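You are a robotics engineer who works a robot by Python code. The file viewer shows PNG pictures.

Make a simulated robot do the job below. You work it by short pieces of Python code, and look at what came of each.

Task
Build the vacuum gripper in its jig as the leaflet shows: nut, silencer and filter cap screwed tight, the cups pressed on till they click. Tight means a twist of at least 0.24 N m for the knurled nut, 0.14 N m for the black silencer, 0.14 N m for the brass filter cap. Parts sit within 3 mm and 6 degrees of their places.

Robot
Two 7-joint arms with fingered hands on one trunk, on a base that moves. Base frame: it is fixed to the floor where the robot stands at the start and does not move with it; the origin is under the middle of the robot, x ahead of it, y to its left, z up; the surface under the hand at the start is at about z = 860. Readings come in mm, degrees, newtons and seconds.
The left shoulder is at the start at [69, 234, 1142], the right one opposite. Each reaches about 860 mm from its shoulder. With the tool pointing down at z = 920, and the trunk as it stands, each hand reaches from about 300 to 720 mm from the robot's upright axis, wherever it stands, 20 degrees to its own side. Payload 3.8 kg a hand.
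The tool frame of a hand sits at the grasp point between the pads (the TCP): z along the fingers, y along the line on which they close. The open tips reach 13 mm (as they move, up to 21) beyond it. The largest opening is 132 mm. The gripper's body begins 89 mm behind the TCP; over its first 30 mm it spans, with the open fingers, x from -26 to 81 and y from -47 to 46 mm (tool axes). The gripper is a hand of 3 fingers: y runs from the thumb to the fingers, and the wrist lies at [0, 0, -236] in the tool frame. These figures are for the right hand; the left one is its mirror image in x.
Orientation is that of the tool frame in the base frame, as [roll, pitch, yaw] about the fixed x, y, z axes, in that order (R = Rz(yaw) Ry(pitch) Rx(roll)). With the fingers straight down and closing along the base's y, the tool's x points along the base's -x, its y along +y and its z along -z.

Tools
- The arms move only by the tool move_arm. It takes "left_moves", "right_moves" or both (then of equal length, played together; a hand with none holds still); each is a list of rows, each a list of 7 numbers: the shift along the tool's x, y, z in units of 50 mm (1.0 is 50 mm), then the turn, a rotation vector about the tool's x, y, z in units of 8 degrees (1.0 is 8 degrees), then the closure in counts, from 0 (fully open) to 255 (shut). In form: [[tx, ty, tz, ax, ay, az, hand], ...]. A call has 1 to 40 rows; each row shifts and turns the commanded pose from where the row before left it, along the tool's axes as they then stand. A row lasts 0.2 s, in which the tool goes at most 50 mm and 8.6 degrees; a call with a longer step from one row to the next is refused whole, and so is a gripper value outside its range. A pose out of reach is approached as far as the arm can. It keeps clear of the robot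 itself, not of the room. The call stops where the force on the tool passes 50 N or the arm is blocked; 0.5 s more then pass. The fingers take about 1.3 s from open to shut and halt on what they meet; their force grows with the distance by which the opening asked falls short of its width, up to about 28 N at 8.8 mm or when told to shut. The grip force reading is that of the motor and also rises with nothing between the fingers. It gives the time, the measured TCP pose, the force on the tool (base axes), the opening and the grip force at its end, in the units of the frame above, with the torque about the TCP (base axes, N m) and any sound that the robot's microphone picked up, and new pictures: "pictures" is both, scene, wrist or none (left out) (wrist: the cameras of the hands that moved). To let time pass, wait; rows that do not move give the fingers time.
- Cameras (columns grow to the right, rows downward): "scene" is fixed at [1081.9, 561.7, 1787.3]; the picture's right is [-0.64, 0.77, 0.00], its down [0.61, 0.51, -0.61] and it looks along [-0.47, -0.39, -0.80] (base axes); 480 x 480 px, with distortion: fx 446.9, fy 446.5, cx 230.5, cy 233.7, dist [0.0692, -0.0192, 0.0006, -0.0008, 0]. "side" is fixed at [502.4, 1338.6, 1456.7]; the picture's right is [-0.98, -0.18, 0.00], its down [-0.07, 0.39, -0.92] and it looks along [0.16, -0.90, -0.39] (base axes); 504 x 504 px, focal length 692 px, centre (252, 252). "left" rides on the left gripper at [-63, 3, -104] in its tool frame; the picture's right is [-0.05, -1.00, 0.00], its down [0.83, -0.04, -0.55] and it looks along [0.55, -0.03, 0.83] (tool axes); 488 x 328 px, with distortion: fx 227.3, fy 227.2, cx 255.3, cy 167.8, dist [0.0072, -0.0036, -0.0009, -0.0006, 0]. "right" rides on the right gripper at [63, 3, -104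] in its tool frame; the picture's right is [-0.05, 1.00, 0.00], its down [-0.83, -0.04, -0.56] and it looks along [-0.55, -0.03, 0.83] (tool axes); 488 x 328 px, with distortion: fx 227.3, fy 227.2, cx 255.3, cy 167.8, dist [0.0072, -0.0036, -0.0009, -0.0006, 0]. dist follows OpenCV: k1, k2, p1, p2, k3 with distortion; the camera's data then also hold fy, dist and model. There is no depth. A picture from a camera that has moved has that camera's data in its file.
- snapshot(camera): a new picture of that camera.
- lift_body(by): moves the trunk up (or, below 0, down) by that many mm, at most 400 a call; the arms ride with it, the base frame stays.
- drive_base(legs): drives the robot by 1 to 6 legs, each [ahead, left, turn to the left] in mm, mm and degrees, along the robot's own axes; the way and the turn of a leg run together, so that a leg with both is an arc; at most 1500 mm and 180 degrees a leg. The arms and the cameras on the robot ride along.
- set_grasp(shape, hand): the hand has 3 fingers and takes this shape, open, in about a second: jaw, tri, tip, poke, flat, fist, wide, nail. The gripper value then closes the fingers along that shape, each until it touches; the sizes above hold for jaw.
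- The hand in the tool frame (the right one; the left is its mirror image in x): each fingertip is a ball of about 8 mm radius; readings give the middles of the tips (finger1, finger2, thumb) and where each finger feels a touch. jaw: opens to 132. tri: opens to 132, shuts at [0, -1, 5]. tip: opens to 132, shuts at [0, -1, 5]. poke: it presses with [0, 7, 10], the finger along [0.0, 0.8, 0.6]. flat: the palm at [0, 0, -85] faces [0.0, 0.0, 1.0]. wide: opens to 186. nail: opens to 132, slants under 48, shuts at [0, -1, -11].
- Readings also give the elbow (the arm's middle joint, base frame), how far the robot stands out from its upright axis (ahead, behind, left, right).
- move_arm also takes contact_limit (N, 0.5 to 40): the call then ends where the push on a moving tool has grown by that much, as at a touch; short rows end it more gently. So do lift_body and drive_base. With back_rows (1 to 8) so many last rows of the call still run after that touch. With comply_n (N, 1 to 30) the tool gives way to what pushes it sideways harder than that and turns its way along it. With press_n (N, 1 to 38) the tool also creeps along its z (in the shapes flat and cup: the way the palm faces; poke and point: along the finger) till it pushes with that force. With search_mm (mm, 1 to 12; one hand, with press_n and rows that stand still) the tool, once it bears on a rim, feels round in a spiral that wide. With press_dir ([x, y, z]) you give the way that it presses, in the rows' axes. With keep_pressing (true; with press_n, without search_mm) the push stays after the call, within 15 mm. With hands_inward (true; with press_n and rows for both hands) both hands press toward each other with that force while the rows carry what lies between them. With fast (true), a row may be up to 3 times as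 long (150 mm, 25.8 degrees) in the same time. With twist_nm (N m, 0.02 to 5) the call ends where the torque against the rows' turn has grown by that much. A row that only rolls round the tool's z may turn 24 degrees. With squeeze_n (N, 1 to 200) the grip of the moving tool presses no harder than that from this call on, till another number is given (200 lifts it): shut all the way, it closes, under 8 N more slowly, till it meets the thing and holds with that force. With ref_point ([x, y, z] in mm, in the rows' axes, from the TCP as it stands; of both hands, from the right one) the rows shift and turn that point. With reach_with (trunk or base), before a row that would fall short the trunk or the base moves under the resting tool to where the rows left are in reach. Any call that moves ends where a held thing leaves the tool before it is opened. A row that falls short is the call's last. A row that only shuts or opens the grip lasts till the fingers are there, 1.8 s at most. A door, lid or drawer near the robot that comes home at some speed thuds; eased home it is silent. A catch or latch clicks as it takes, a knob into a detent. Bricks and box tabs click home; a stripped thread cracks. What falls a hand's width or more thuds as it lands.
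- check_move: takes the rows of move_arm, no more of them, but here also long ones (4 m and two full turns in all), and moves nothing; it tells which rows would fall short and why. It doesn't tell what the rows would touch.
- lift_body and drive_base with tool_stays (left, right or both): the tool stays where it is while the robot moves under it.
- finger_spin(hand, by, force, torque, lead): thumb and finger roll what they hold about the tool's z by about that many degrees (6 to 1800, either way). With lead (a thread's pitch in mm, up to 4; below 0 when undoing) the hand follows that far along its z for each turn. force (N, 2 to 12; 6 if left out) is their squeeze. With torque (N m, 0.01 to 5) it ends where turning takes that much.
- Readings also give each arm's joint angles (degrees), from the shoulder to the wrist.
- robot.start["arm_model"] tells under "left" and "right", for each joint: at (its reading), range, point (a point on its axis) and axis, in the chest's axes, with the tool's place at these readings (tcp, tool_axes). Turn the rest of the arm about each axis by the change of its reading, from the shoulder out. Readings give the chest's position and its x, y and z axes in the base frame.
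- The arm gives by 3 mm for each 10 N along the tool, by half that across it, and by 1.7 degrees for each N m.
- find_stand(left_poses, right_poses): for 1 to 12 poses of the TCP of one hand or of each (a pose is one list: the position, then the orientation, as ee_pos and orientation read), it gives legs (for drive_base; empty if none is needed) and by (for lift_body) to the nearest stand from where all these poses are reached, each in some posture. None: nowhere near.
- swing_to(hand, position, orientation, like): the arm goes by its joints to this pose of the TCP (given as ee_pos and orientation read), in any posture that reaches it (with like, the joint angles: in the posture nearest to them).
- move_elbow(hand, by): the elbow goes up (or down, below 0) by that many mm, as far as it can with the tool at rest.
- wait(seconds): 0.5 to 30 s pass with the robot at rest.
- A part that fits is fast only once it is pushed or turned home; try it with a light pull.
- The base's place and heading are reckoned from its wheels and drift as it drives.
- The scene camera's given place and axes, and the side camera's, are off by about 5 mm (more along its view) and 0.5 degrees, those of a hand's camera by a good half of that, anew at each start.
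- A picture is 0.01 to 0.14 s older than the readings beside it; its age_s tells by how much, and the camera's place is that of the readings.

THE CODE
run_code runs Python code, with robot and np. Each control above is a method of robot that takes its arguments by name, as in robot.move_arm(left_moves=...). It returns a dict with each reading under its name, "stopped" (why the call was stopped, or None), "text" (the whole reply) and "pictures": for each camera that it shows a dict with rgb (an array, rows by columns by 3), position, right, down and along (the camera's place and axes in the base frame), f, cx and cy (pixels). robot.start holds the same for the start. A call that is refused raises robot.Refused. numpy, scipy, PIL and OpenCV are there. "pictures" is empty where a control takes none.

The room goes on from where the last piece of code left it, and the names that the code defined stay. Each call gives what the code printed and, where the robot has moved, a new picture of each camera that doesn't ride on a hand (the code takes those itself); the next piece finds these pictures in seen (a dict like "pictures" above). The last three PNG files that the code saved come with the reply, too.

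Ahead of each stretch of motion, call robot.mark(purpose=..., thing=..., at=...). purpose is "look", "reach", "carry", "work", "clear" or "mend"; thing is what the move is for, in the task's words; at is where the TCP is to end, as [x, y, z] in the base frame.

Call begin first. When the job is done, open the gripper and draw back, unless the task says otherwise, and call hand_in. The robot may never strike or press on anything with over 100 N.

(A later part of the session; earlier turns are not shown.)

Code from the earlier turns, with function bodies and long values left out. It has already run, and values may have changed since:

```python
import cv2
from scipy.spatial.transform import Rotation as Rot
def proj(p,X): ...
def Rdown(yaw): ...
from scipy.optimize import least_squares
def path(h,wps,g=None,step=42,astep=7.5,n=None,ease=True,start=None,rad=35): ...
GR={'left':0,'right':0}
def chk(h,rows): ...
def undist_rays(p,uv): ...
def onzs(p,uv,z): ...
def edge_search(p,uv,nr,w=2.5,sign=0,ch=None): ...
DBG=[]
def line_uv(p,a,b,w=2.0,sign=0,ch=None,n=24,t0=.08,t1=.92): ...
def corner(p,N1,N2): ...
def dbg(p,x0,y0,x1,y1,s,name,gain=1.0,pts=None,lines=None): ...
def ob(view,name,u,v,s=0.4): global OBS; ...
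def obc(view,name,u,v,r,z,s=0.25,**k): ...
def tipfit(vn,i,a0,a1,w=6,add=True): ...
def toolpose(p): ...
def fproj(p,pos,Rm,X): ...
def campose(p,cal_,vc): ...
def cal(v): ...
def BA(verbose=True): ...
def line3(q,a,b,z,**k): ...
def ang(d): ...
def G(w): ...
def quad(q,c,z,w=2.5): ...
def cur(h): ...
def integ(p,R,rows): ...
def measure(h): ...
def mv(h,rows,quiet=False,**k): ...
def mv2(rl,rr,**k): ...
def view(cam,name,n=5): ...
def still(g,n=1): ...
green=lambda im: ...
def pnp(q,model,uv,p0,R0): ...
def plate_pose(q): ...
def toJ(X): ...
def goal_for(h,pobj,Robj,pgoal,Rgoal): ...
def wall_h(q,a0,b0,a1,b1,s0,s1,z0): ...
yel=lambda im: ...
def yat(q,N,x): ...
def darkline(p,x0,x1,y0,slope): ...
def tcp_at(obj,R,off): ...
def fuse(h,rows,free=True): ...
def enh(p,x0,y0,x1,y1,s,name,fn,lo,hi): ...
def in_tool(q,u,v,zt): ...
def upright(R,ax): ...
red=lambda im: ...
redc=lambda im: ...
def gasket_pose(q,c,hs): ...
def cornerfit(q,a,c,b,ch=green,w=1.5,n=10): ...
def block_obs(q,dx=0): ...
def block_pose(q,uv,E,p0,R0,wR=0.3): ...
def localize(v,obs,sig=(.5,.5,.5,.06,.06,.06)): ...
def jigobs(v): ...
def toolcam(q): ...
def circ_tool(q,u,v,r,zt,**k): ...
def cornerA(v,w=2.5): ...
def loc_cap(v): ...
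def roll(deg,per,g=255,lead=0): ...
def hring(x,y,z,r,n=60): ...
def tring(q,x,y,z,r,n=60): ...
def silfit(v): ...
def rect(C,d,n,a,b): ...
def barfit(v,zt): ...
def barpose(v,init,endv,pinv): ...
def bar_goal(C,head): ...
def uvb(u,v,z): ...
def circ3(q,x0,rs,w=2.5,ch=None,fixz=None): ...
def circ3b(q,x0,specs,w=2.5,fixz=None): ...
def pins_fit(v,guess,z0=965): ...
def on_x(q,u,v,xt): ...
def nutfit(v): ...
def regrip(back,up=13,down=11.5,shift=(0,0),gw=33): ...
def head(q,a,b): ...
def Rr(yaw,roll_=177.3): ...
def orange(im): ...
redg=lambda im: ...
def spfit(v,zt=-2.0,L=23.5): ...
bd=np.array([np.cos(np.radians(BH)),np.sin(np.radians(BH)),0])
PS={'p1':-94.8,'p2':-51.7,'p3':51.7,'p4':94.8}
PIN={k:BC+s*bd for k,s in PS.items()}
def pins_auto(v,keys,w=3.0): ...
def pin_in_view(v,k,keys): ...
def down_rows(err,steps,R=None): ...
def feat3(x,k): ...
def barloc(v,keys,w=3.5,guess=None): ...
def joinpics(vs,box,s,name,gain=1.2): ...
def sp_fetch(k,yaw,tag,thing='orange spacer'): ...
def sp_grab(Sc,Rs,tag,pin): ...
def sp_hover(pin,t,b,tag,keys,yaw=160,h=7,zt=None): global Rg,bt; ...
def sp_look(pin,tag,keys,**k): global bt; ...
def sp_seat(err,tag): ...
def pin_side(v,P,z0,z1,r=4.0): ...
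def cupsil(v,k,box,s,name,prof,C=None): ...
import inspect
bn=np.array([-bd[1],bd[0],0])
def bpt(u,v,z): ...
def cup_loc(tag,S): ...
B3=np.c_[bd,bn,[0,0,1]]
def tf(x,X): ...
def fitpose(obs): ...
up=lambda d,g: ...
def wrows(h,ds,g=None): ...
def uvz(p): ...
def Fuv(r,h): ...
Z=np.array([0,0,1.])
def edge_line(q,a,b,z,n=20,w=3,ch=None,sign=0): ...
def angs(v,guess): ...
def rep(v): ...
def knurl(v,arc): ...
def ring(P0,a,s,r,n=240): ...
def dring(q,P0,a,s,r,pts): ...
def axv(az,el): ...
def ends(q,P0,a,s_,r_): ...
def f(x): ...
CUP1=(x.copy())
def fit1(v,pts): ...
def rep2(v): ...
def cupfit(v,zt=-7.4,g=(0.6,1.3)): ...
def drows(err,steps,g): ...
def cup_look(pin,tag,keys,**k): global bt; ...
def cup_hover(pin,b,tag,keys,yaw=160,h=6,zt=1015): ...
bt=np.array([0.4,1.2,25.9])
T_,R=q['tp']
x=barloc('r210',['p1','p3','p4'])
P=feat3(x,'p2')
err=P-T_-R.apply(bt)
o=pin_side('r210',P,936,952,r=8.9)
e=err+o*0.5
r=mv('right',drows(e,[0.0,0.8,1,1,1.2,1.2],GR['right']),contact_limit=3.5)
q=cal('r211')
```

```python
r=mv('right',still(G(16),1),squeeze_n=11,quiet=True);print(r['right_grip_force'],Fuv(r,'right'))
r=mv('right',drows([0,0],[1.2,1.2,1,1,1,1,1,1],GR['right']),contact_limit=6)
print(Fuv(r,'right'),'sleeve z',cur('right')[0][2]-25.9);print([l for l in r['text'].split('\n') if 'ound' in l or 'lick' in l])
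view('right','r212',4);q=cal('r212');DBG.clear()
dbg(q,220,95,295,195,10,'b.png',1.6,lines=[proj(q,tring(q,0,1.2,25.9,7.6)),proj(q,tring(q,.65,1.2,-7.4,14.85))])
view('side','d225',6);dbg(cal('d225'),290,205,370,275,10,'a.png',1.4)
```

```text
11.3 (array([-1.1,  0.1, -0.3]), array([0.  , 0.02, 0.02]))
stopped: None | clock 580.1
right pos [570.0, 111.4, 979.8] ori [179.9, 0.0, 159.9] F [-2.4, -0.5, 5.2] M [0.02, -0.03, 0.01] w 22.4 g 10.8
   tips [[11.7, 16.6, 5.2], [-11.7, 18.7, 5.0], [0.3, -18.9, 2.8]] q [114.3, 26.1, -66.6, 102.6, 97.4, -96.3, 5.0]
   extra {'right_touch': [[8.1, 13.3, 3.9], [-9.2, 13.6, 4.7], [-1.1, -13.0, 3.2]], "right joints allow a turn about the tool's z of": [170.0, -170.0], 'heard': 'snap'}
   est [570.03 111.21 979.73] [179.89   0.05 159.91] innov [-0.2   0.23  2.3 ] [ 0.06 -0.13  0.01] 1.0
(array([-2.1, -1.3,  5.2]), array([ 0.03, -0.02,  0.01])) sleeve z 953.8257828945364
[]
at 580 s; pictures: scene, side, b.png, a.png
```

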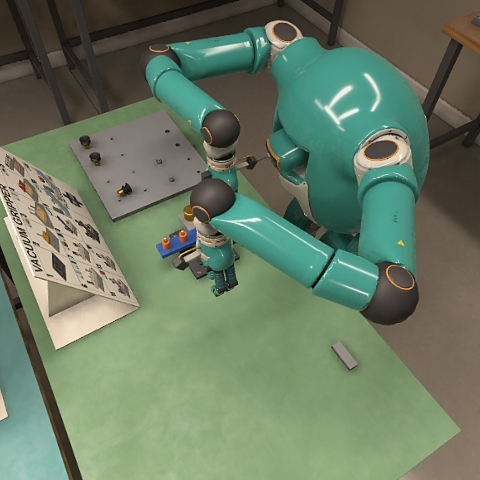

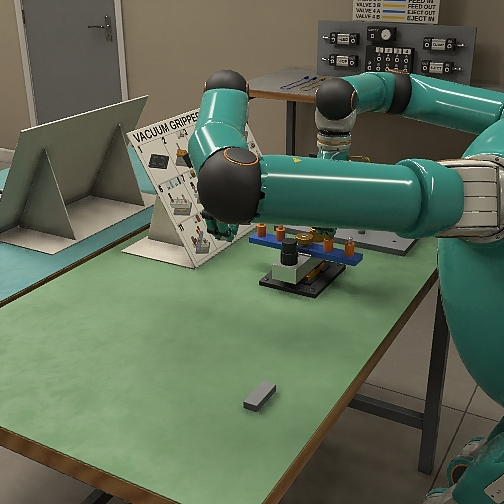

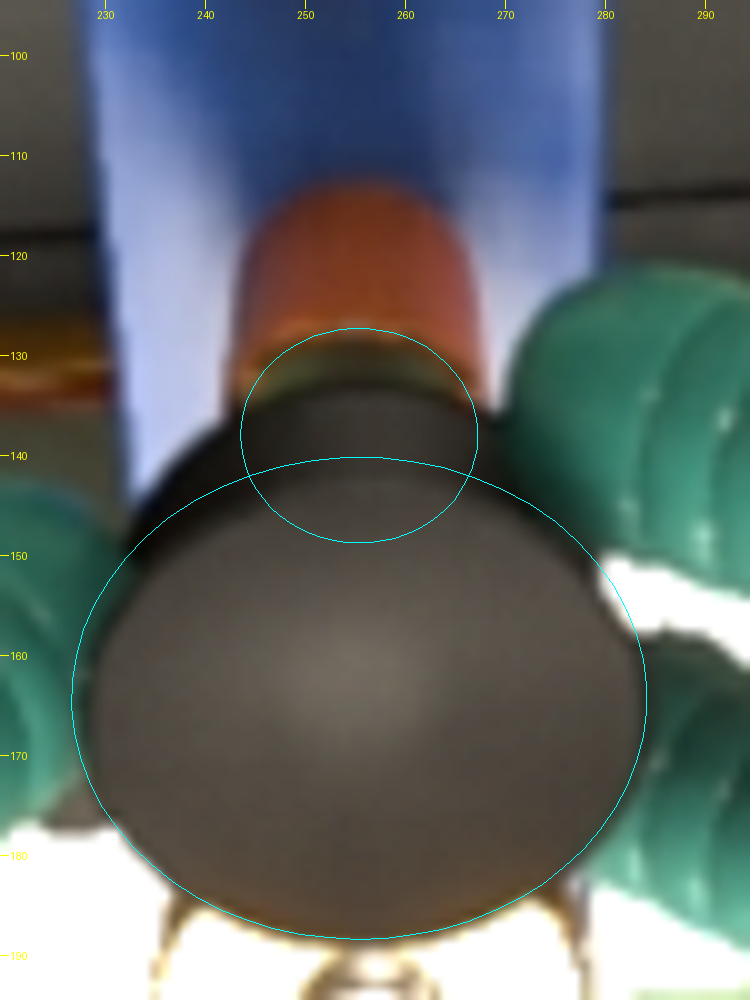

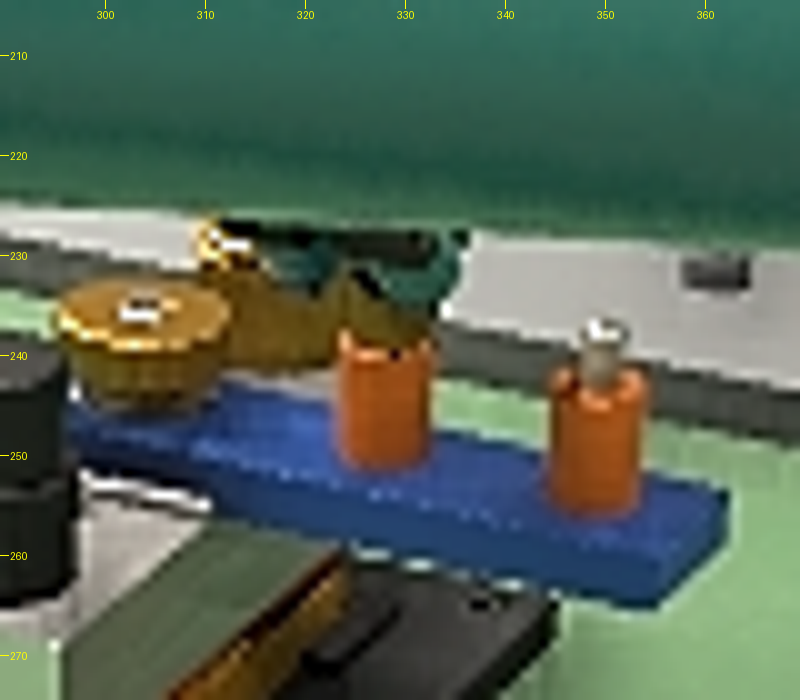

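```python
robot.mark(purpose='work',thing='suction cup: light pull to check',at=list(cur('right')[0]+Z*1))
r=mv('right',drows([0,0],[-1.5,-1,-0.7,-0.5],GR['right'])+still(GR['right'],3))
print(Fuv(r,'right'),'sleeve z',cur('right')[0][2]-25.9)
```

```text
stopped: None | clock 581.6
right pos [570.2, 111.5, 980.1] ori [-180.0, -0.1, 159.9] F [-2.3, -1.8, 1.5] M [0.01, 0.02, -0.02] w 22.3 g 10.7
   tips [[11.7, 16.6, 5.2], [-11.7, 18.7, 5.0], [0.3, -18.9, 2.8]] q [114.4, 26.0, -66.6, 102.4, 97.5, -96.4, 5.0]
   extra {'left_mean force': [0.36, 0.37, -0.26], 'right_mean force': [-2.05, -1.01, 0.96], 'right_touch': [[8.1, 13.2, 5.4], [-8.3, 13.3, 5.1], [-1.0, -12.7, 3.5]], "right joints allow a turn about the tool's z of": [170.0, -170.0]}
   est [570.18 111.37 980.03] [179.98  -0.04 159.91] innov [ 0.15  0.16 -3.4 ] [-0.05  0.11 -0.  ] 1.0
(array([-1.5, -2.5,  1.5]), array([ 0.  ,  0.02, -0.02])) sleeve z 954.1278667423713
at 582 s; pictures: scene, side
```

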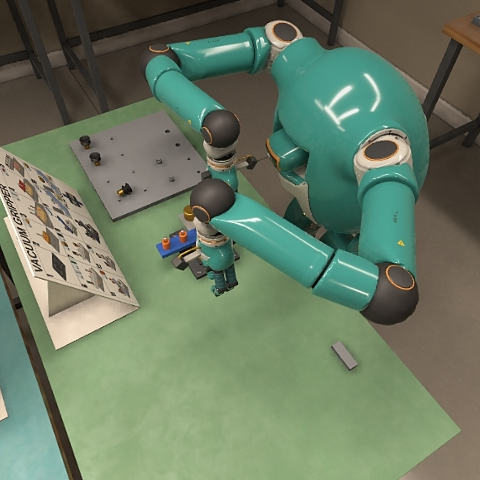

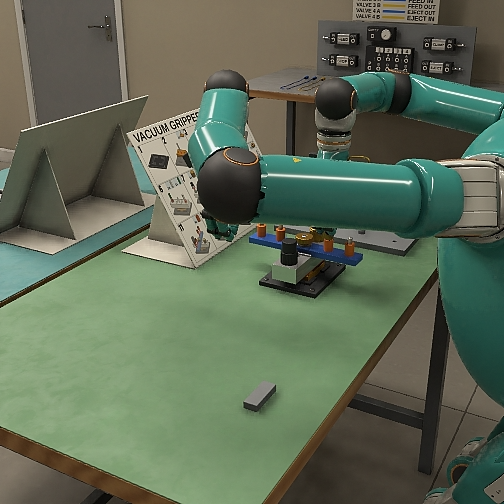

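```python
r=mv('right',drows([0,0],[-0.6,-0.5,-0.4,-0.4],GR['right'])+still(GR['right'],3))
print(Fuv(r,'right'),'sleeve z',cur('right')[0][2]-25.9)
view('side','d226',6);DBG.clear();joinpics(['d225','d226'],(290,215,370,285),7,'a.png',1.4)
```

```text
stopped: None | clock 583.1
right pos [569.5, 110.1, 981.5] ori [-180.0, -0.1, 159.9] F [-2.1, -0.5, -3.0] M [0.01, 0.0, -0.02] w 22.1 g 11.2
   tips [[11.7, 16.6, 5.2], [-11.7, 18.7, 5.0], [-0.7, -20.1, 3.4]] q [114.4, 26.1, -66.5, 102.4, 97.6, -96.5, 4.9]
   extra {'left_mean force': [0.03, -0.12, 0.59], 'right_mean force': [-1.76, -0.48, -3.37], 'right_touch': [[7.3, 12.3, 4.8], [-9.1, 13.2, 4.7], [-1.0, -13.0, 4.0]], "right joints allow a turn about the tool's z of": [170.0, -170.0]}
   est [570.02 110.89 981.74] [179.97  -0.04 159.9 ] innov [-0.45 -1.35 -0.55] [ 0.01 -0.01 -0.02] 0.35
(array([-1.8, -1.2, -3. ]), array([ 0.01,  0.  , -0.02])) sleeve z 955.8362046376419
at 583 s; pictures: scene, side, a.png
```

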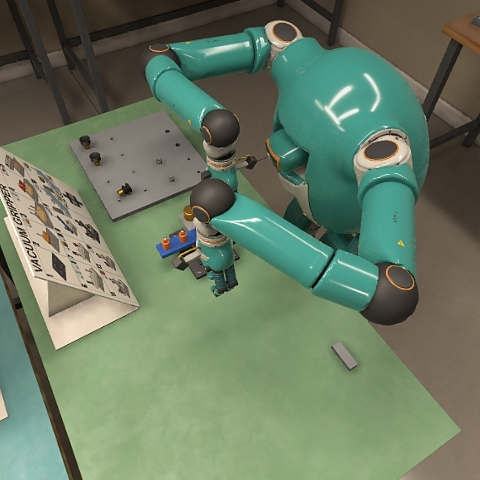

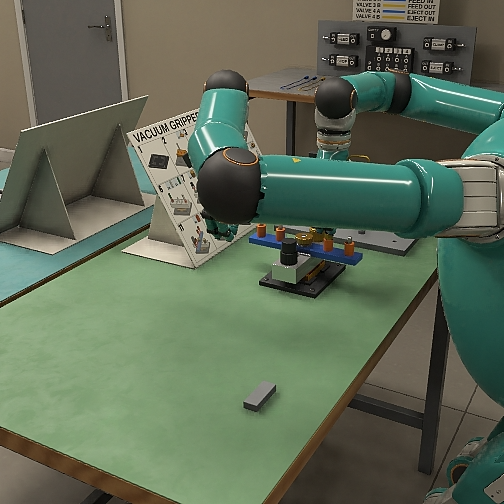

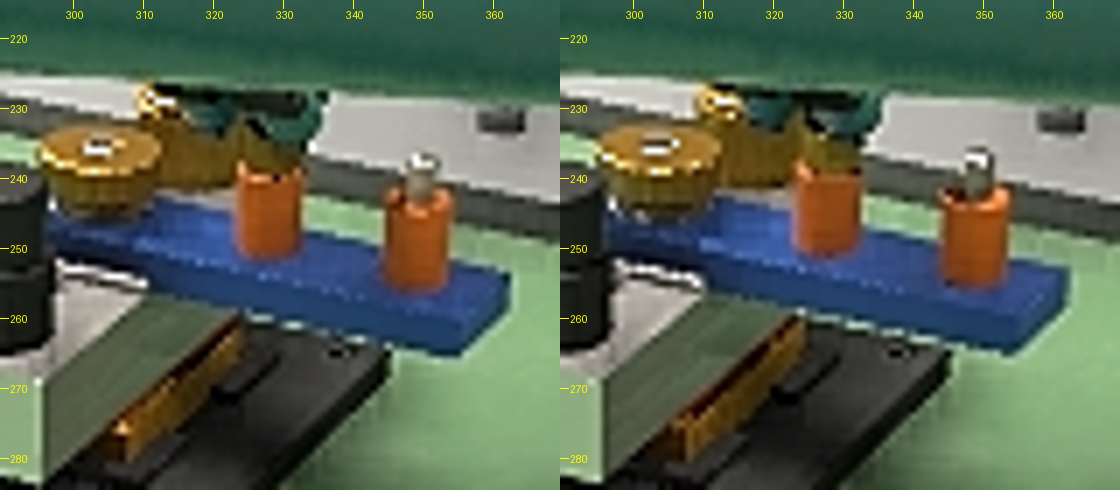

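```python
PROF=np.array([(0,0),(0,7.65),(11.5,7.65),(11.6,7.45),(16,7.45),(20,13.8),(21.6,13.8),(26,8),(32.7,14.9),(33.3,14.9),(33.3,0)],float)
def sdf2(s,rho,prof):
    P=np.stack([s,rho],-1);d=np.full(s.shape,1e9)
    for A,B in zip(prof[:-1],prof[1:]):
        e=B-A;t=np.clip(((P-A)@e)/(e@e),0,1);d=np.minimum(d,np.linalg.norm(P-A-t[...,None]*e,axis=-1))
    ins=(s>0)&(s<prof[-1,0])&(rho<np.interp(s,prof[1:-1,0],prof[1:-1,1]))
    return np.where(ins,-d,d)
def raysdf(q,rays,P0,a,prof=None,n=90):
    prof=PROF if prof is None else prof
    o=np.array(q['position']);tc=rays@(P0+a*18-o);t=tc[:,None]+np.linspace(-22,22,n)
    X=o+rays[:,None]*t[...,None]-P0;s=X@a;rho=np.sqrt(np.maximum((X**2).sum(-1)-s*s,0));return sdf2(s,rho,prof).min(1)
def nrays(q,uv): r=undist_rays(q,uv);return r/np.linalg.norm(r,axis=1)[:,None]
def silh(q,P0,a,prof=None):
    c=proj(q,P0+a*18)[0];R_=int(26*q['f']/np.linalg.norm(P0+a*18-q['position'])*1.25)
    us,vs=np.meshgrid(np.arange(int(c[0])-R_,int(c[0])+R_),np.arange(int(c[1])-R_,int(c[1])+R_))
    D=raysdf(q,nrays(q,np.c_[us.ravel(),vs.ravel()]),P0,a,prof,n=45).reshape(us.shape)
    ct=max(cv2.findContours((D<0).astype(np.uint8),cv2.RETR_EXTERNAL,cv2.CHAIN_APPROX_NONE)[0],key=len)[:,0]
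    gy,gx=np.gradient(D);g=np.c_[gx[ct[:,1],ct[:,0]],gy[ct[:,1],ct[:,0]]];gn=np.linalg.norm(g,axis=1)[:,None]+1e-9
    return ct+[us[0,0],vs[0,0]]-g/gn*(D[ct[:,1],ct[:,0]][:,None]/gn).clip(-1,1),g/gn
def cupsil(views,P0,a,w=(3,1.5),mask=None,prior=None,fitprof=False):
    global PROF
    Q=[cal(v) for v in views];prof=PROF
    for ww in w:
        E=[]
        for q in Q:
            uv,nr=silh(q,P0,a,prof)
            if mask is not None: k=mask(uv);uv,nr=uv[k],nr[k]
            e,st=edge_search(q,uv,nr,ww,0,None);k=st>0.25*np.median(st);E.append((e[k],nrays(q,e[k])))
        e1=np.cross(a,[.3,.2,.9]);e1/=np.linalg.norm(e1);e2=np.cross(a,e1);M0=P0+a*20
        def un(x):
            aa=a+e1*x[3]/20+e2*x[4]/20;aa/=np.linalg.norm(aa);pf=prof.copy()
            if fitprof:
                pf[[1,2],1]+=x[5];pf[[3,4],1]+=x[6];pf[4,0]+=x[7];pf[[5,6],1]+=x[8];pf[5,0]+=x[9];pf[6,0]+=x[10];pf[7]+=x[11:13];pf[8,0]+=x[13];pf[[8,9,10],0]+=x[14]
            return M0+x[:3]-aa*20,aa,pf
        def f(x):
            p,aa,pf=un(x);return np.concatenate([raysdf(q,r_,p,aa,pf) for q,(e,r_) in zip(Q,E)]+([prior(p,aa)] if prior else [])+[x[5:]*0.05])
        s=least_squares(f,np.zeros(15 if fitprof else 5),loss='cauchy',f_scale=0.2,diff_step=None,jac='3-point');P0,a,prof=un(s.x)
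    for q,(e,r_) in zip(Q,E): DBG.append((id(q['rgb']),e))
    if fitprof: PROF=prof
    print('end',P0.round(2),'az,el',np.degrees([np.arctan2(a[1],a[0]),np.arcsin(a[2])]).round(1),'res',np.median(np.abs(s.fun)).round(3),len(s.fun));return P0,a
DBG.clear()
P0,a=cupsil(['r203','r204'],CUP1[:3].copy(),axv(CUP1[3],CUP1[4]),fitprof=True);print(PROF.round(1))
for v in('r203','r204'): cupsil([v],P0,a)
dbg(cal('r204'),315,40,395,130,9,'a.png',1.6,lines=[silh(cal('r204'),P0,a)[0]])
al=np.radians(15.6);AT=np.array([np.cos(al),np.sin(al),0])
def Rhor(az,at=AT,zt=np.array([0,0,1.])):
    zt=zt-at*(zt@at);zt/=np.linalg.norm(zt);h=np.array([np.cos(np.radians(az)),np.sin(np.radians(az)),0])
    return Rot.from_matrix(np.c_[Z,h,np.cross(Z,h)]@np.c_[at,zt,np.cross(at,zt)].T)
for az in(70,50):
    R1=Rhor(az);T1=tcp_at(PIN['p3']+Z*12,R1,[-6,0,4.6])
    print(az,robot.check_move(right_moves=path('right',[([570,111,1030],None),([627,-180,1000],Rdown(189)),([627,-180,895],Rdown(189)),([627,-170,960],Rdown(189)),(T1+Z*40,R1),(T1,R1)],step=100,astep=15))['text'])
```

```text
end [ 650.43 -184.1   888.25] az,el [172.8   1.5] res 0.082 314
[[ 0.   0. ]
 [ 0.   7.8]
 [11.5  7.8]
 [11.6  7.8]
 [16.4  7.8]
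 [20.1 13.8]
 [21.4 13.8]
 [25.6  7. ]
 [34.7 14.9]
 [32.9 14.9]
 [32.9  0. ]]
end [ 650.43 -184.07  888.37] az,el [172.7   1.6] res 0.068 197
end [ 649.13 -183.71  887.98] az,el [173.3   1.6] res 0.052 166
70 every row is in reach
right fingertips at the last pose, as now bent (base frame): [[679.0, 72.0, 1001.0], [686.0, 70.0, 978.0], [649.0, 82.0, 980.0]]
50 every row is in reach
right fingertips at the last pose, as now bent (base frame): [[677.0, 69.0, 1001.0], [683.0, 64.0, 978.0], [652.0, 88.0, 980.0]]
at 583 s; pictures: scene, side, a.png
```

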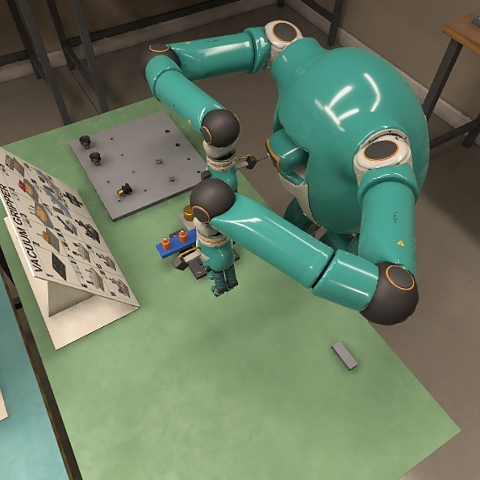

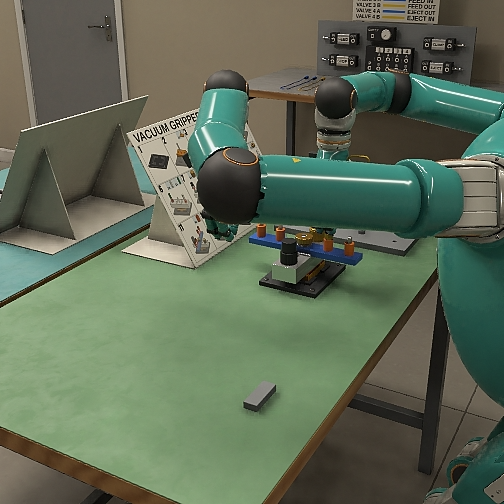

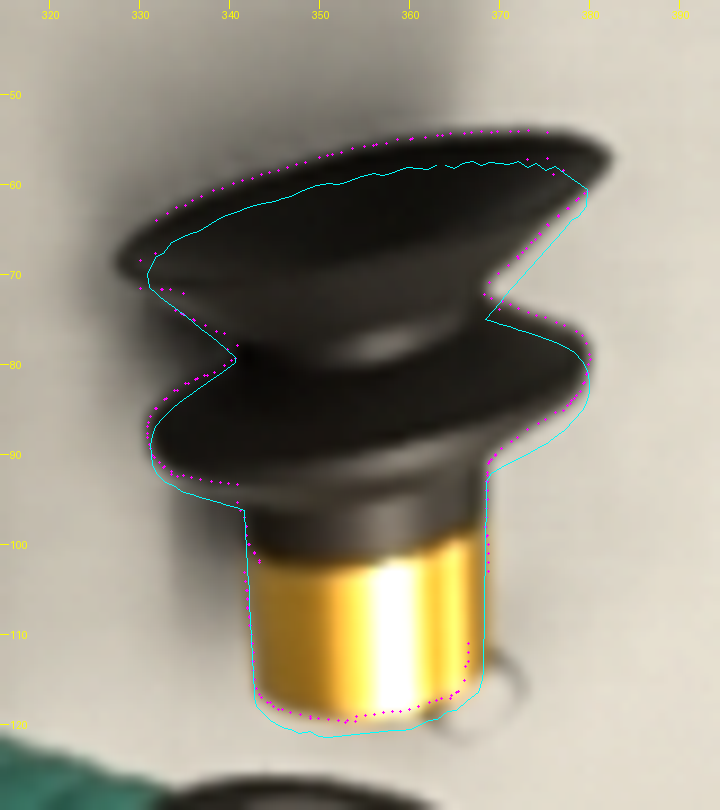

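```python
src=inspect.getsource(cupsil).replace("pf[8,0]+=x[13];","").replace("def cupsil","def cupsil");exec(src)
PROF=np.array([(0,0),(0,7.65),(11.5,7.65),(11.6,7.65),(16,7.65),(20,13.8),(21.6,13.8),(26,7.3),(32.7,14.9),(33.3,14.9),(33.3,0)],float)
DBG.clear();P0,a=cupsil(['r204'],np.array([649.13,-183.71,887.98]),axv(np.radians(173.3),0.02),w=(2.5,1.5,1.5),fitprof=True);print(PROF.round(1).tolist())
cupsil(['r203'],P0+[1.3,-.3,.3],a)
dbg(cal('r204'),315,40,395,130,9,'a.png',1.6,lines=[silh(cal('r204'),P0,a)[0]])
```

```text
end [ 650.24 -183.02  885.96] az,el [173.2  -0.2] res 0.042 206
[[0.0, 0.0], [0.0, 8.1], [11.5, 8.1], [11.6, 8.0], [16.1, 8.0], [20.0, 14.1], [21.4, 14.1], [26.2, 6.9], [33.0, 14.9], [33.6, 14.9], [33.6, 0.0]]
end [ 651.02 -184.37  886.77] az,el [173.4  -0.1] res 0.069 215
at 583 s; pictures: a.png
```

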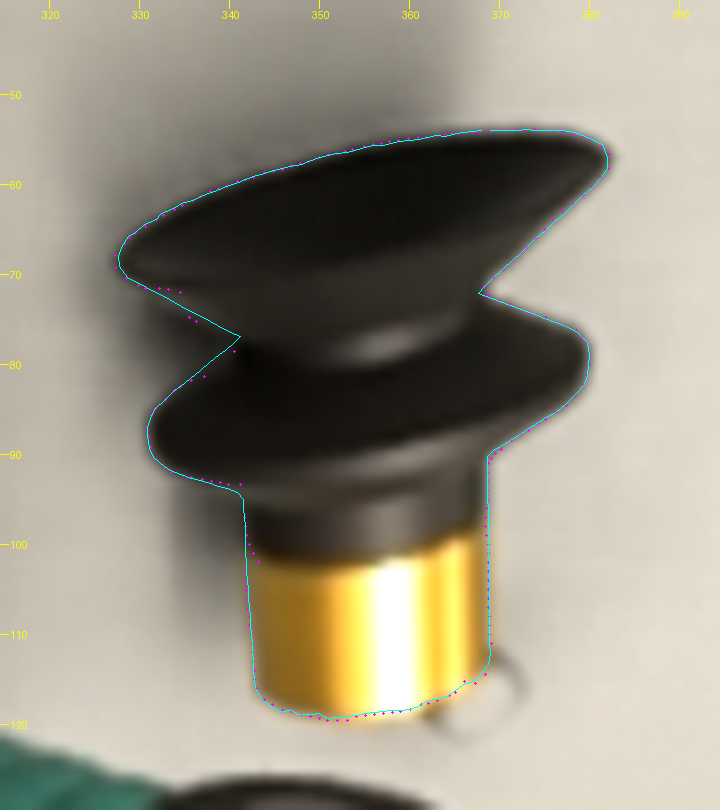

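```python
al=np.radians(15.9);AT=np.array([np.cos(al),np.sin(al),0]);PM=np.array([-6.2,-0.7,4.4])
P0=np.array([650.5,-184.0,888.0]);a=axv(np.radians(173.2),0)
Rp=Rdown(173.2+15.9);T=tcp_at(P0+a*22.5,Rp,PM)
p0,R0=cur('right')
robot.mark(purpose='clear',thing='suction cup',at=[p0[0],p0[1],1015])
mv('right',drows([0,0],[1.0],G(36)),quiet=True)
robot.mark(purpose='mend',thing='fallen suction cup: pick it up',at=list(T))
p0,R0=cur('right');d=(T-p0)*[1,1,0];d/=np.linalg.norm(d)
rw=path('right',[([p0[0],p0[1],1022],R0),([*(p0+d*120)[:2],1015],Rdown(172)),([T[0],T[1],955],Rp),(T+Z*22,Rp)],g=G(37),rad=20)
if chk('right',rw):
    mv('right',rw);view('right','r213',6);DBG.clear();q=cal('r213')
    dbg(q,170,60,350,240,5,'a.png',1.5,lines=[silh(q,P0,a)[0]])
    view('side','d227',6);dbg(cal('d227'),240,195,390,310,7,'b.png',1.3)
```

```text
11 rows: every row is in reach
right fingertips at the last pose, as now bent (base frame): [[607.0, -160.0, 909.0], [630.0, -156.0, 909.0], [627.0, -208.0, 910.0]]
stopped: None | clock 586.7
right pos [623.4, -182.2, 913.7] ori [-180.0, -0.1, -170.6] F [-0.8, 0.0, -0.2] M [-0.02, 0.04, 0.01] w 37.5 g 0.1
   tips [[12.4, 27.4, 4.9], [-12.1, 26.8, 4.9], [0.1, -27.8, 3.4]] q [98.8, 55.3, -68.8, 90.7, 91.0, -91.3, -69.1]
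   extra {"right joints allow a turn about the tool's z of": [240.0, -100.0]}
   est [ 623.58 -181.6   913.78] [ 179.99   -0.06 -170.63] innov [ 1.84  0.03 -0.68] [-0.    0.06  0.3 ] 0.9
at 587 s; pictures: scene, side, a.png, b.png
```

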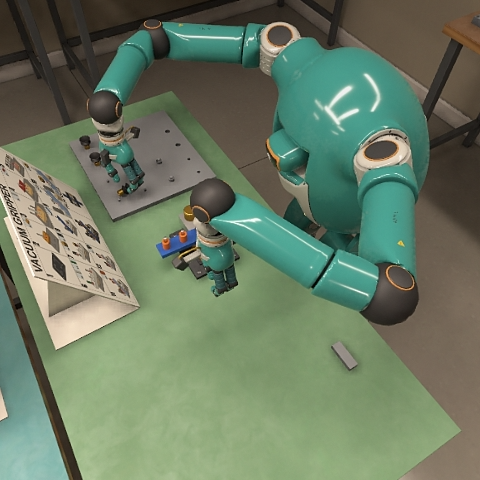

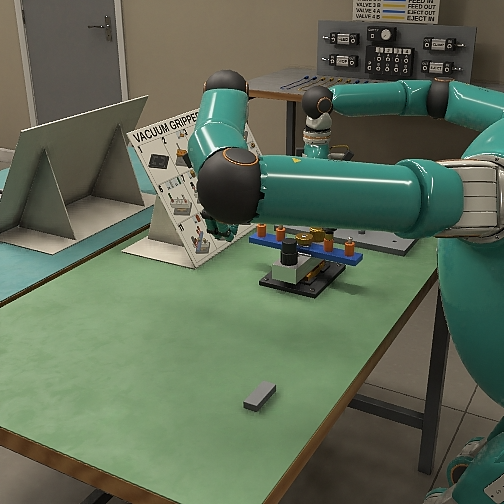

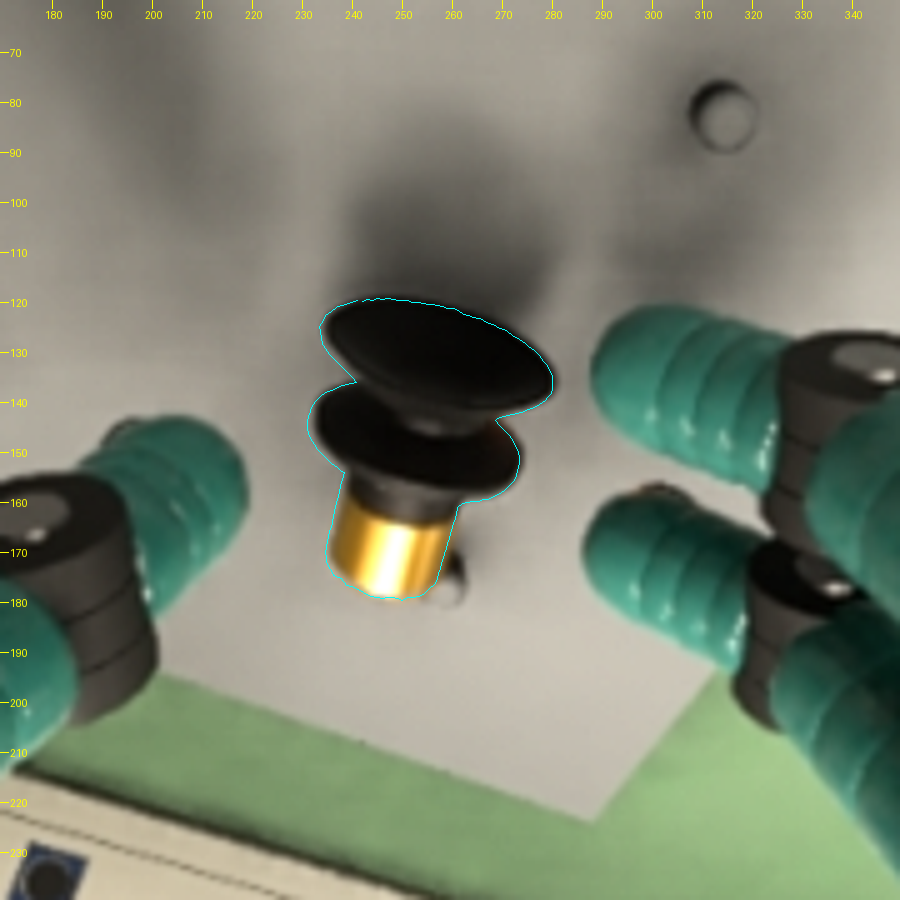

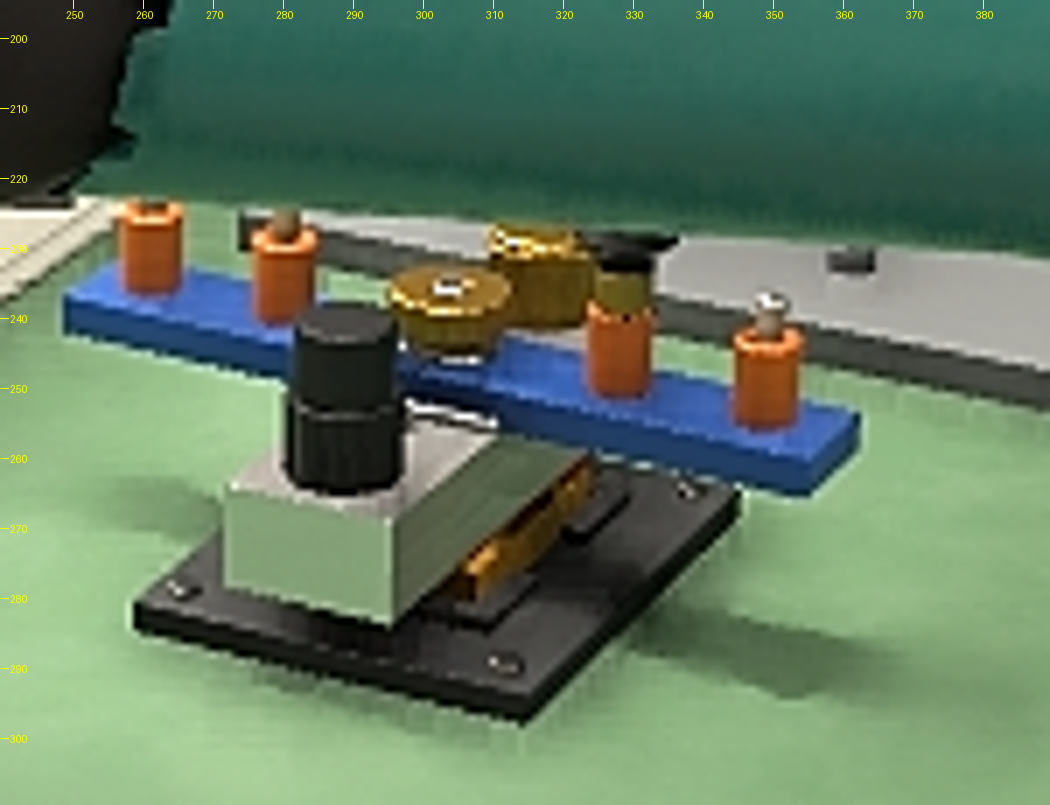

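```python
DBG.clear();P0,a=cupsil(['r213'],P0,a,w=(2,1.5),prior=lambda p,aa:np.array([(p+aa*22)[2]-888.0,aa[2]*20])*1.0)
az=np.degrees(np.arctan2(a[1],a[0]));Rp=Rdown(az+15.9);M=P0+a*22.5;M[2]=888.0;T=tcp_at(M,Rp,PM)
mv('right',path('right',[(T+Z*12,Rp),(T,Rp)],n=4,rad=3));print('off',(cur('right')[0]-T).round(1))
view('right','r214',5);q=cal('r214');DBG.clear()
P1,a1=cupsil(['r214'],P0,a,w=(2,1.5),prior=lambda p,aa:np.array([(p+aa*22)[2]-888.0,aa[2]*20])*1.0)
T_,R=q['tp'];print('pinch point in tool',R.inv().apply(P1+a1*22.5-T_).round(1),'axis',R.inv().apply(a1).round(3))
dbg(q,170,80,350,260,5,'a.png',1.5,lines=[silh(q,P1,a1)[0]])
```

```text
end [ 650.73 -183.35  886.57] az,el [173.4  -0.1] res 0.056 177
stopped: None | clock 587.9
right pos [620.9, -181.5, 892.6] ori [-180.0, 0.0, -170.7] F [0.9, 0.5, 0.4] M [0.0, 0.0, -0.02] w 37.5 g 0.1
   tips [[12.4, 27.4, 4.9], [-12.1, 26.8, 4.9], [0.1, -27.8, 3.4]] q [96.7, 55.1, -69.3, 91.6, 89.3, -89.5, -68.5]
   extra {"right joints allow a turn about the tool's z of": [240.0, -100.0]}
   est [ 621.55 -181.24  892.38] [-179.99    0.02 -170.7 ] innov [-1.09 -0.34 -0.03] [-0.01 -0.04  0.06] 0.55
off [-0.6 -0.2 -0. ]
end [ 652.17 -183.5   886.44] az,el [173.4   0.1] res 0.053 187
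pinch point in tool [-8.2 -1.   5.9] axis [ 0.96  0.27 -0.  ]
at 588 s; pictures: scene, side, a.png
```

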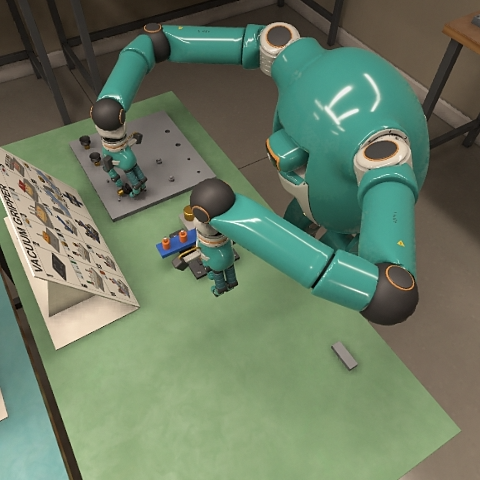

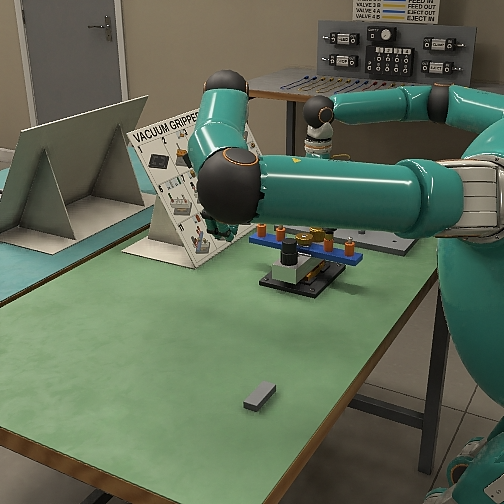

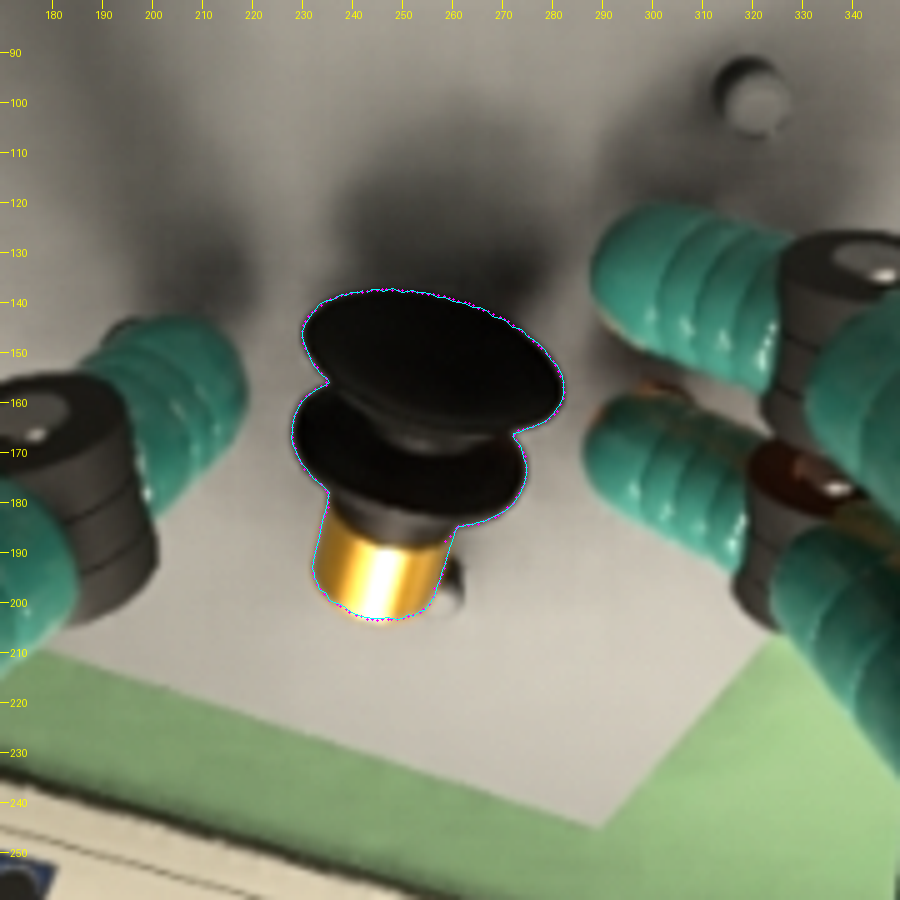

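```python
r=mv('right',[[-1.6/50,-0.3/50,0.7/50,0,0,0,G(33)]]+still(G(26),2),squeeze_n=6);print(Fuv(r,'right'))
view('right','r215',4);q=cal('r215');DBG.clear()
dbg(q,170,80,350,260,5,'a.png',1.5,lines=[silh(q,P1,a1)[0]])
```

```text
stopped: None | clock 589.2
right pos [621.9, -181.6, 892.5] ori [-180.0, 0.0, -170.7] F [-0.2, -0.3, -0.1] M [0.0, -0.02, 0.0] w 25.5 g 0.0
   tips [[11.7, 21.2, 5.0], [-12.0, 21.1, 5.0], [-0.3, -22.0, 4.6]] q [96.8, 54.9, -69.3, 91.3, 89.3, -89.6, -68.7]
   extra {'left_mean force': [-0.26, -0.15, 0.16], 'right_mean force': [-0.31, -0.14, 0.13], "right joints allow a turn about the tool's z of": [240.0, -100.0]}
   est [ 622.83 -181.33  892.09] [-180.      0.02 -170.7 ] innov [-0.99 -0.16  1.17] [0.01 0.01 0.01] 0.35
(array([-0.1, -0.4, -0.1]), array([ 0.01, -0.02,  0.  ]))
at 589 s; pictures: scene, side, a.png
```

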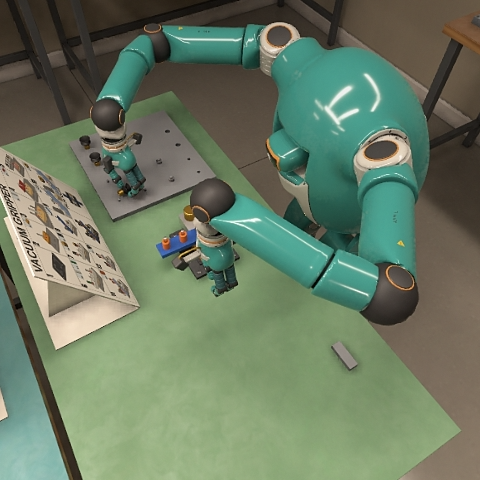

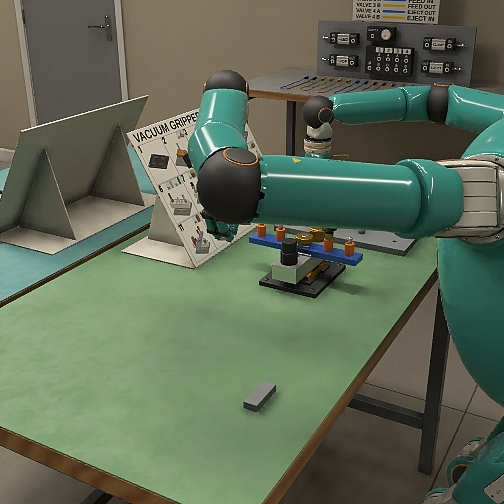

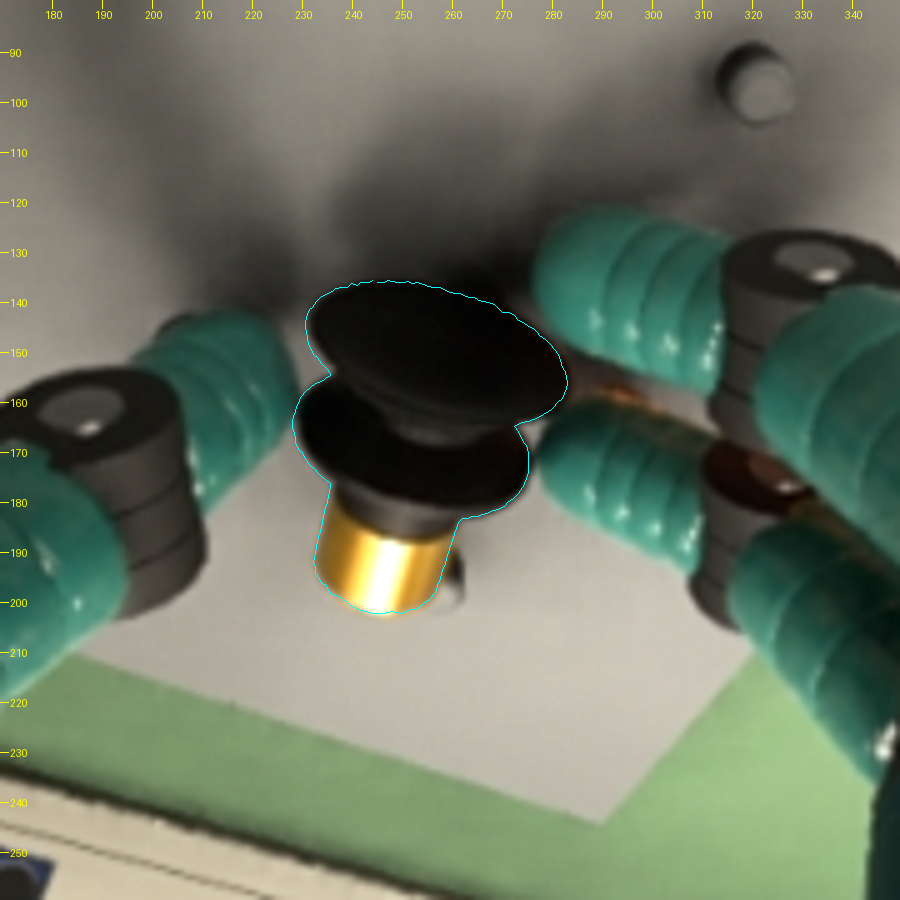

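```python
r=mv('right',still(G(22),2),squeeze_n=6);print(Fuv(r,'right'))
view('right','r216',4);q=cal('r216');DBG.clear()
dbg(q,170,80,350,260,5,'a.png',1.5,lines=[silh(q,P1,a1)[0]])
```

```text
stopped: None | clock 590.5
right pos [621.8, -181.7, 892.3] ori [-180.0, 0.0, -170.7] F [0.7, 0.2, 0.1] M [-0.02, 0.02, 0.01] w 23.1 g 3.0
   tips [[12.0, 15.1, 3.4], [-12.0, 21.1, 5.0], [-0.3, -20.4, 2.8]] q [96.7, 54.9, -69.3, 91.3, 89.3, -89.6, -68.7]
   extra {'left_mean force': [-0.07, -0.19, 0.09], 'right_mean force': [0.04, 0.17, -0.12], 'right_touch': [None, [-9.1, 14.6, 4.8], [-1.9, -13.2, 4.3]], "right joints allow a turn about the tool's z of": [240.0, -100.0]}
   est [ 622.58 -181.4   892.29] [ 180.      0.01 -170.7 ] innov [-0.7  -0.21  0.56] [0.01 0.02 0.  ] 0.35
(array([0.6, 0.4, 0.1]), array([-0.03,  0.01,  0.01]))
at 590 s; pictures: scene, side, a.png
```

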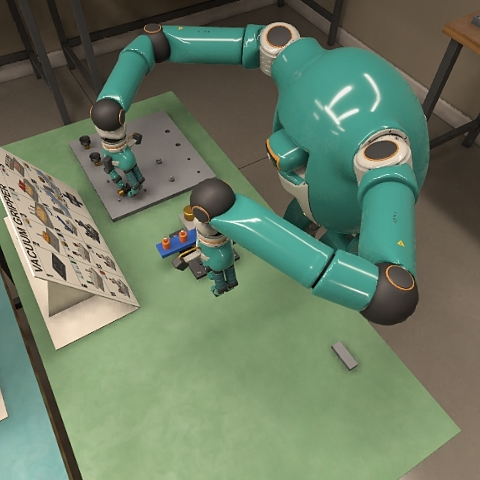

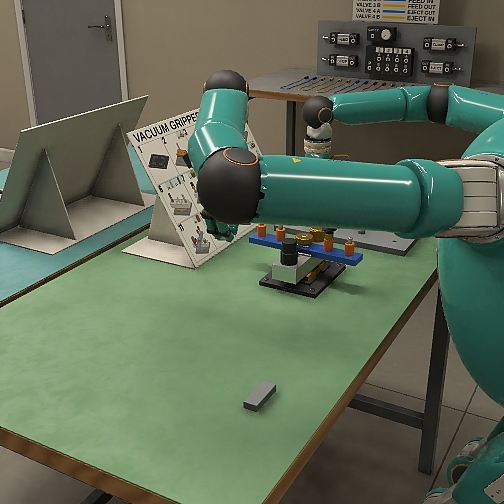

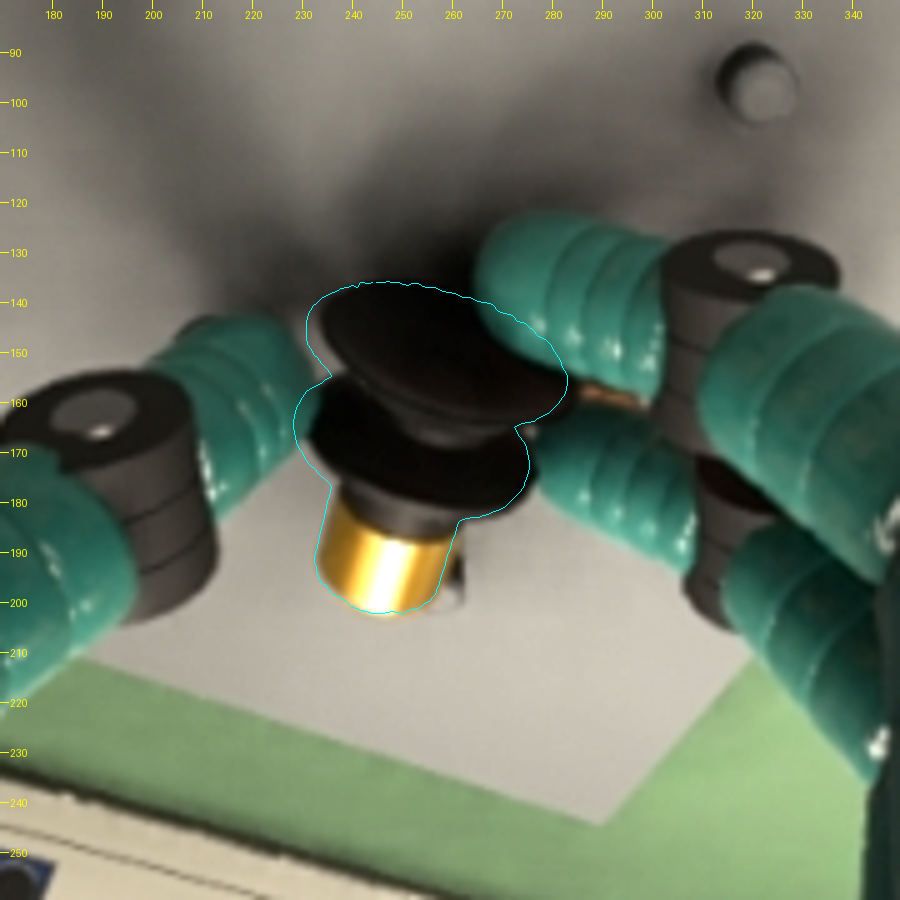

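```python
r=mv('right',still(G(18),2),squeeze_n=7);print(Fuv(r,'right'))
tt=r.get('right_touch')
if tt and tt[1] is not None and tt[2] is not None and abs(r['right_ft_force'][2])<2:
    robot.mark(purpose='carry',thing='fallen suction cup',at=[PIN['p3'][0],PIN['p3'][1],984])
    p0,R0=cur('right');r=mv('right',path('right',[(p0+Z*25,R0)],n=3))
view('right','r217',6);q=cal('r217');DBG.clear();T_,R=q['tp']
def inhand(v,e0,a0,w=(2.5,1.5),mask=None,prior=None):
    q=cal(v);T_,R=q['tp'];P,A=cupsil([v],T_+R.apply(e0),R.apply(a0),w=w,mask=mask,prior=prior);e,aa=R.inv().apply(P-T_),R.inv().apply(A)
    print('in tool: end',e.round(2),'mid',(e+aa*22.5).round(2),'axis deg (skew,pitch)',np.degrees([np.arctan2(aa[1],aa[0]),np.arcsin(aa[2])]).round(1));return e,aa
a0=np.array([.955,.295,0]);e0=np.array([-7,-0.2,5.8])-a0*22.5
msk=lambda uv:~((uv[:,0]>252)&(uv[:,1]<160))&~((uv[:,0]<240)&(uv[:,1]>151)&(uv[:,1]<168))&~((uv[:,0]>270)&(uv[:,1]<178))
e1,a1=inhand('r217',e0,a0,mask=msk)
dbg(q,200,110,310,220,8,'a.png',1.5,lines=[silh(q,T_+R.apply(e1),R.apply(a1))[0]])
```

```text
stopped: None | clock 591.0
right pos [621.9, -181.7, 892.3] ori [-180.0, 0.0, -170.7] F [0.7, -0.1, -0.5] M [-0.03, -0.01, 0.02] w 22.5 g 7.1
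   tips [[12.3, 14.1, 4.0], [-12.0, 21.1, 5.0], [-0.2, -17.6, 2.8]] q [96.8, 54.9, -69.3, 91.3, 89.3, -89.6, -68.7]
   extra {'left_mean force': [0.05, -0.02, 0.19], 'right_mean force': [0.08, -0.28, 0.06], 'right_touch': [None, [-10.8, 14.3, 5.1], [-2.5, -11.8, 4.1]], "right joints allow a turn about the tool's z of": [240.0, -100.0]}
   est [ 622.44 -181.45  892.42] [ 180.      0.01 -170.69] innov [-0.4  -0.13  0.36] [0.01 0.01 0.01] 0.35
(array([ 0.7,  0.1, -0.5]), array([-0.02, -0.02,  0.02]))
stopped: None | clock 592.0
right pos [623.9, -182.8, 918.9] ori [-180.0, 0.0, -170.7] F [0.9, 0.6, -0.4] M [-0.02, 0.0, 0.0] w 21.6 g 6.6
   tips [[11.9, 12.8, 4.0], [-12.3, 20.5, 6.0], [-0.2, -17.6, 2.8]] q [98.8, 55.4, -68.0, 91.1, 91.0, -92.1, -68.7]
   extra {'right_touch': [None, [-10.2, 15.1, 5.1], [-2.4, -12.1, 4.1]], "right joints allow a turn about the tool's z of": [240.0, -100.0]}
   est [ 622.63 -181.72  917.78] [-180.     -0.02 -170.68] innov [ 0.34 -0.49  0.66] [-0.02  0.05  0.03] 0.55
end [ 651.66 -183.05  911.52] az,el [171.2   0.7] res 0.054 106
in tool: end [-28.43  -6.01   6.25] mid [-7.04  0.97  5.98] axis deg (skew,pitch) [18.1 -0.7]
at 592 s; pictures: scene, side, a.png
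```

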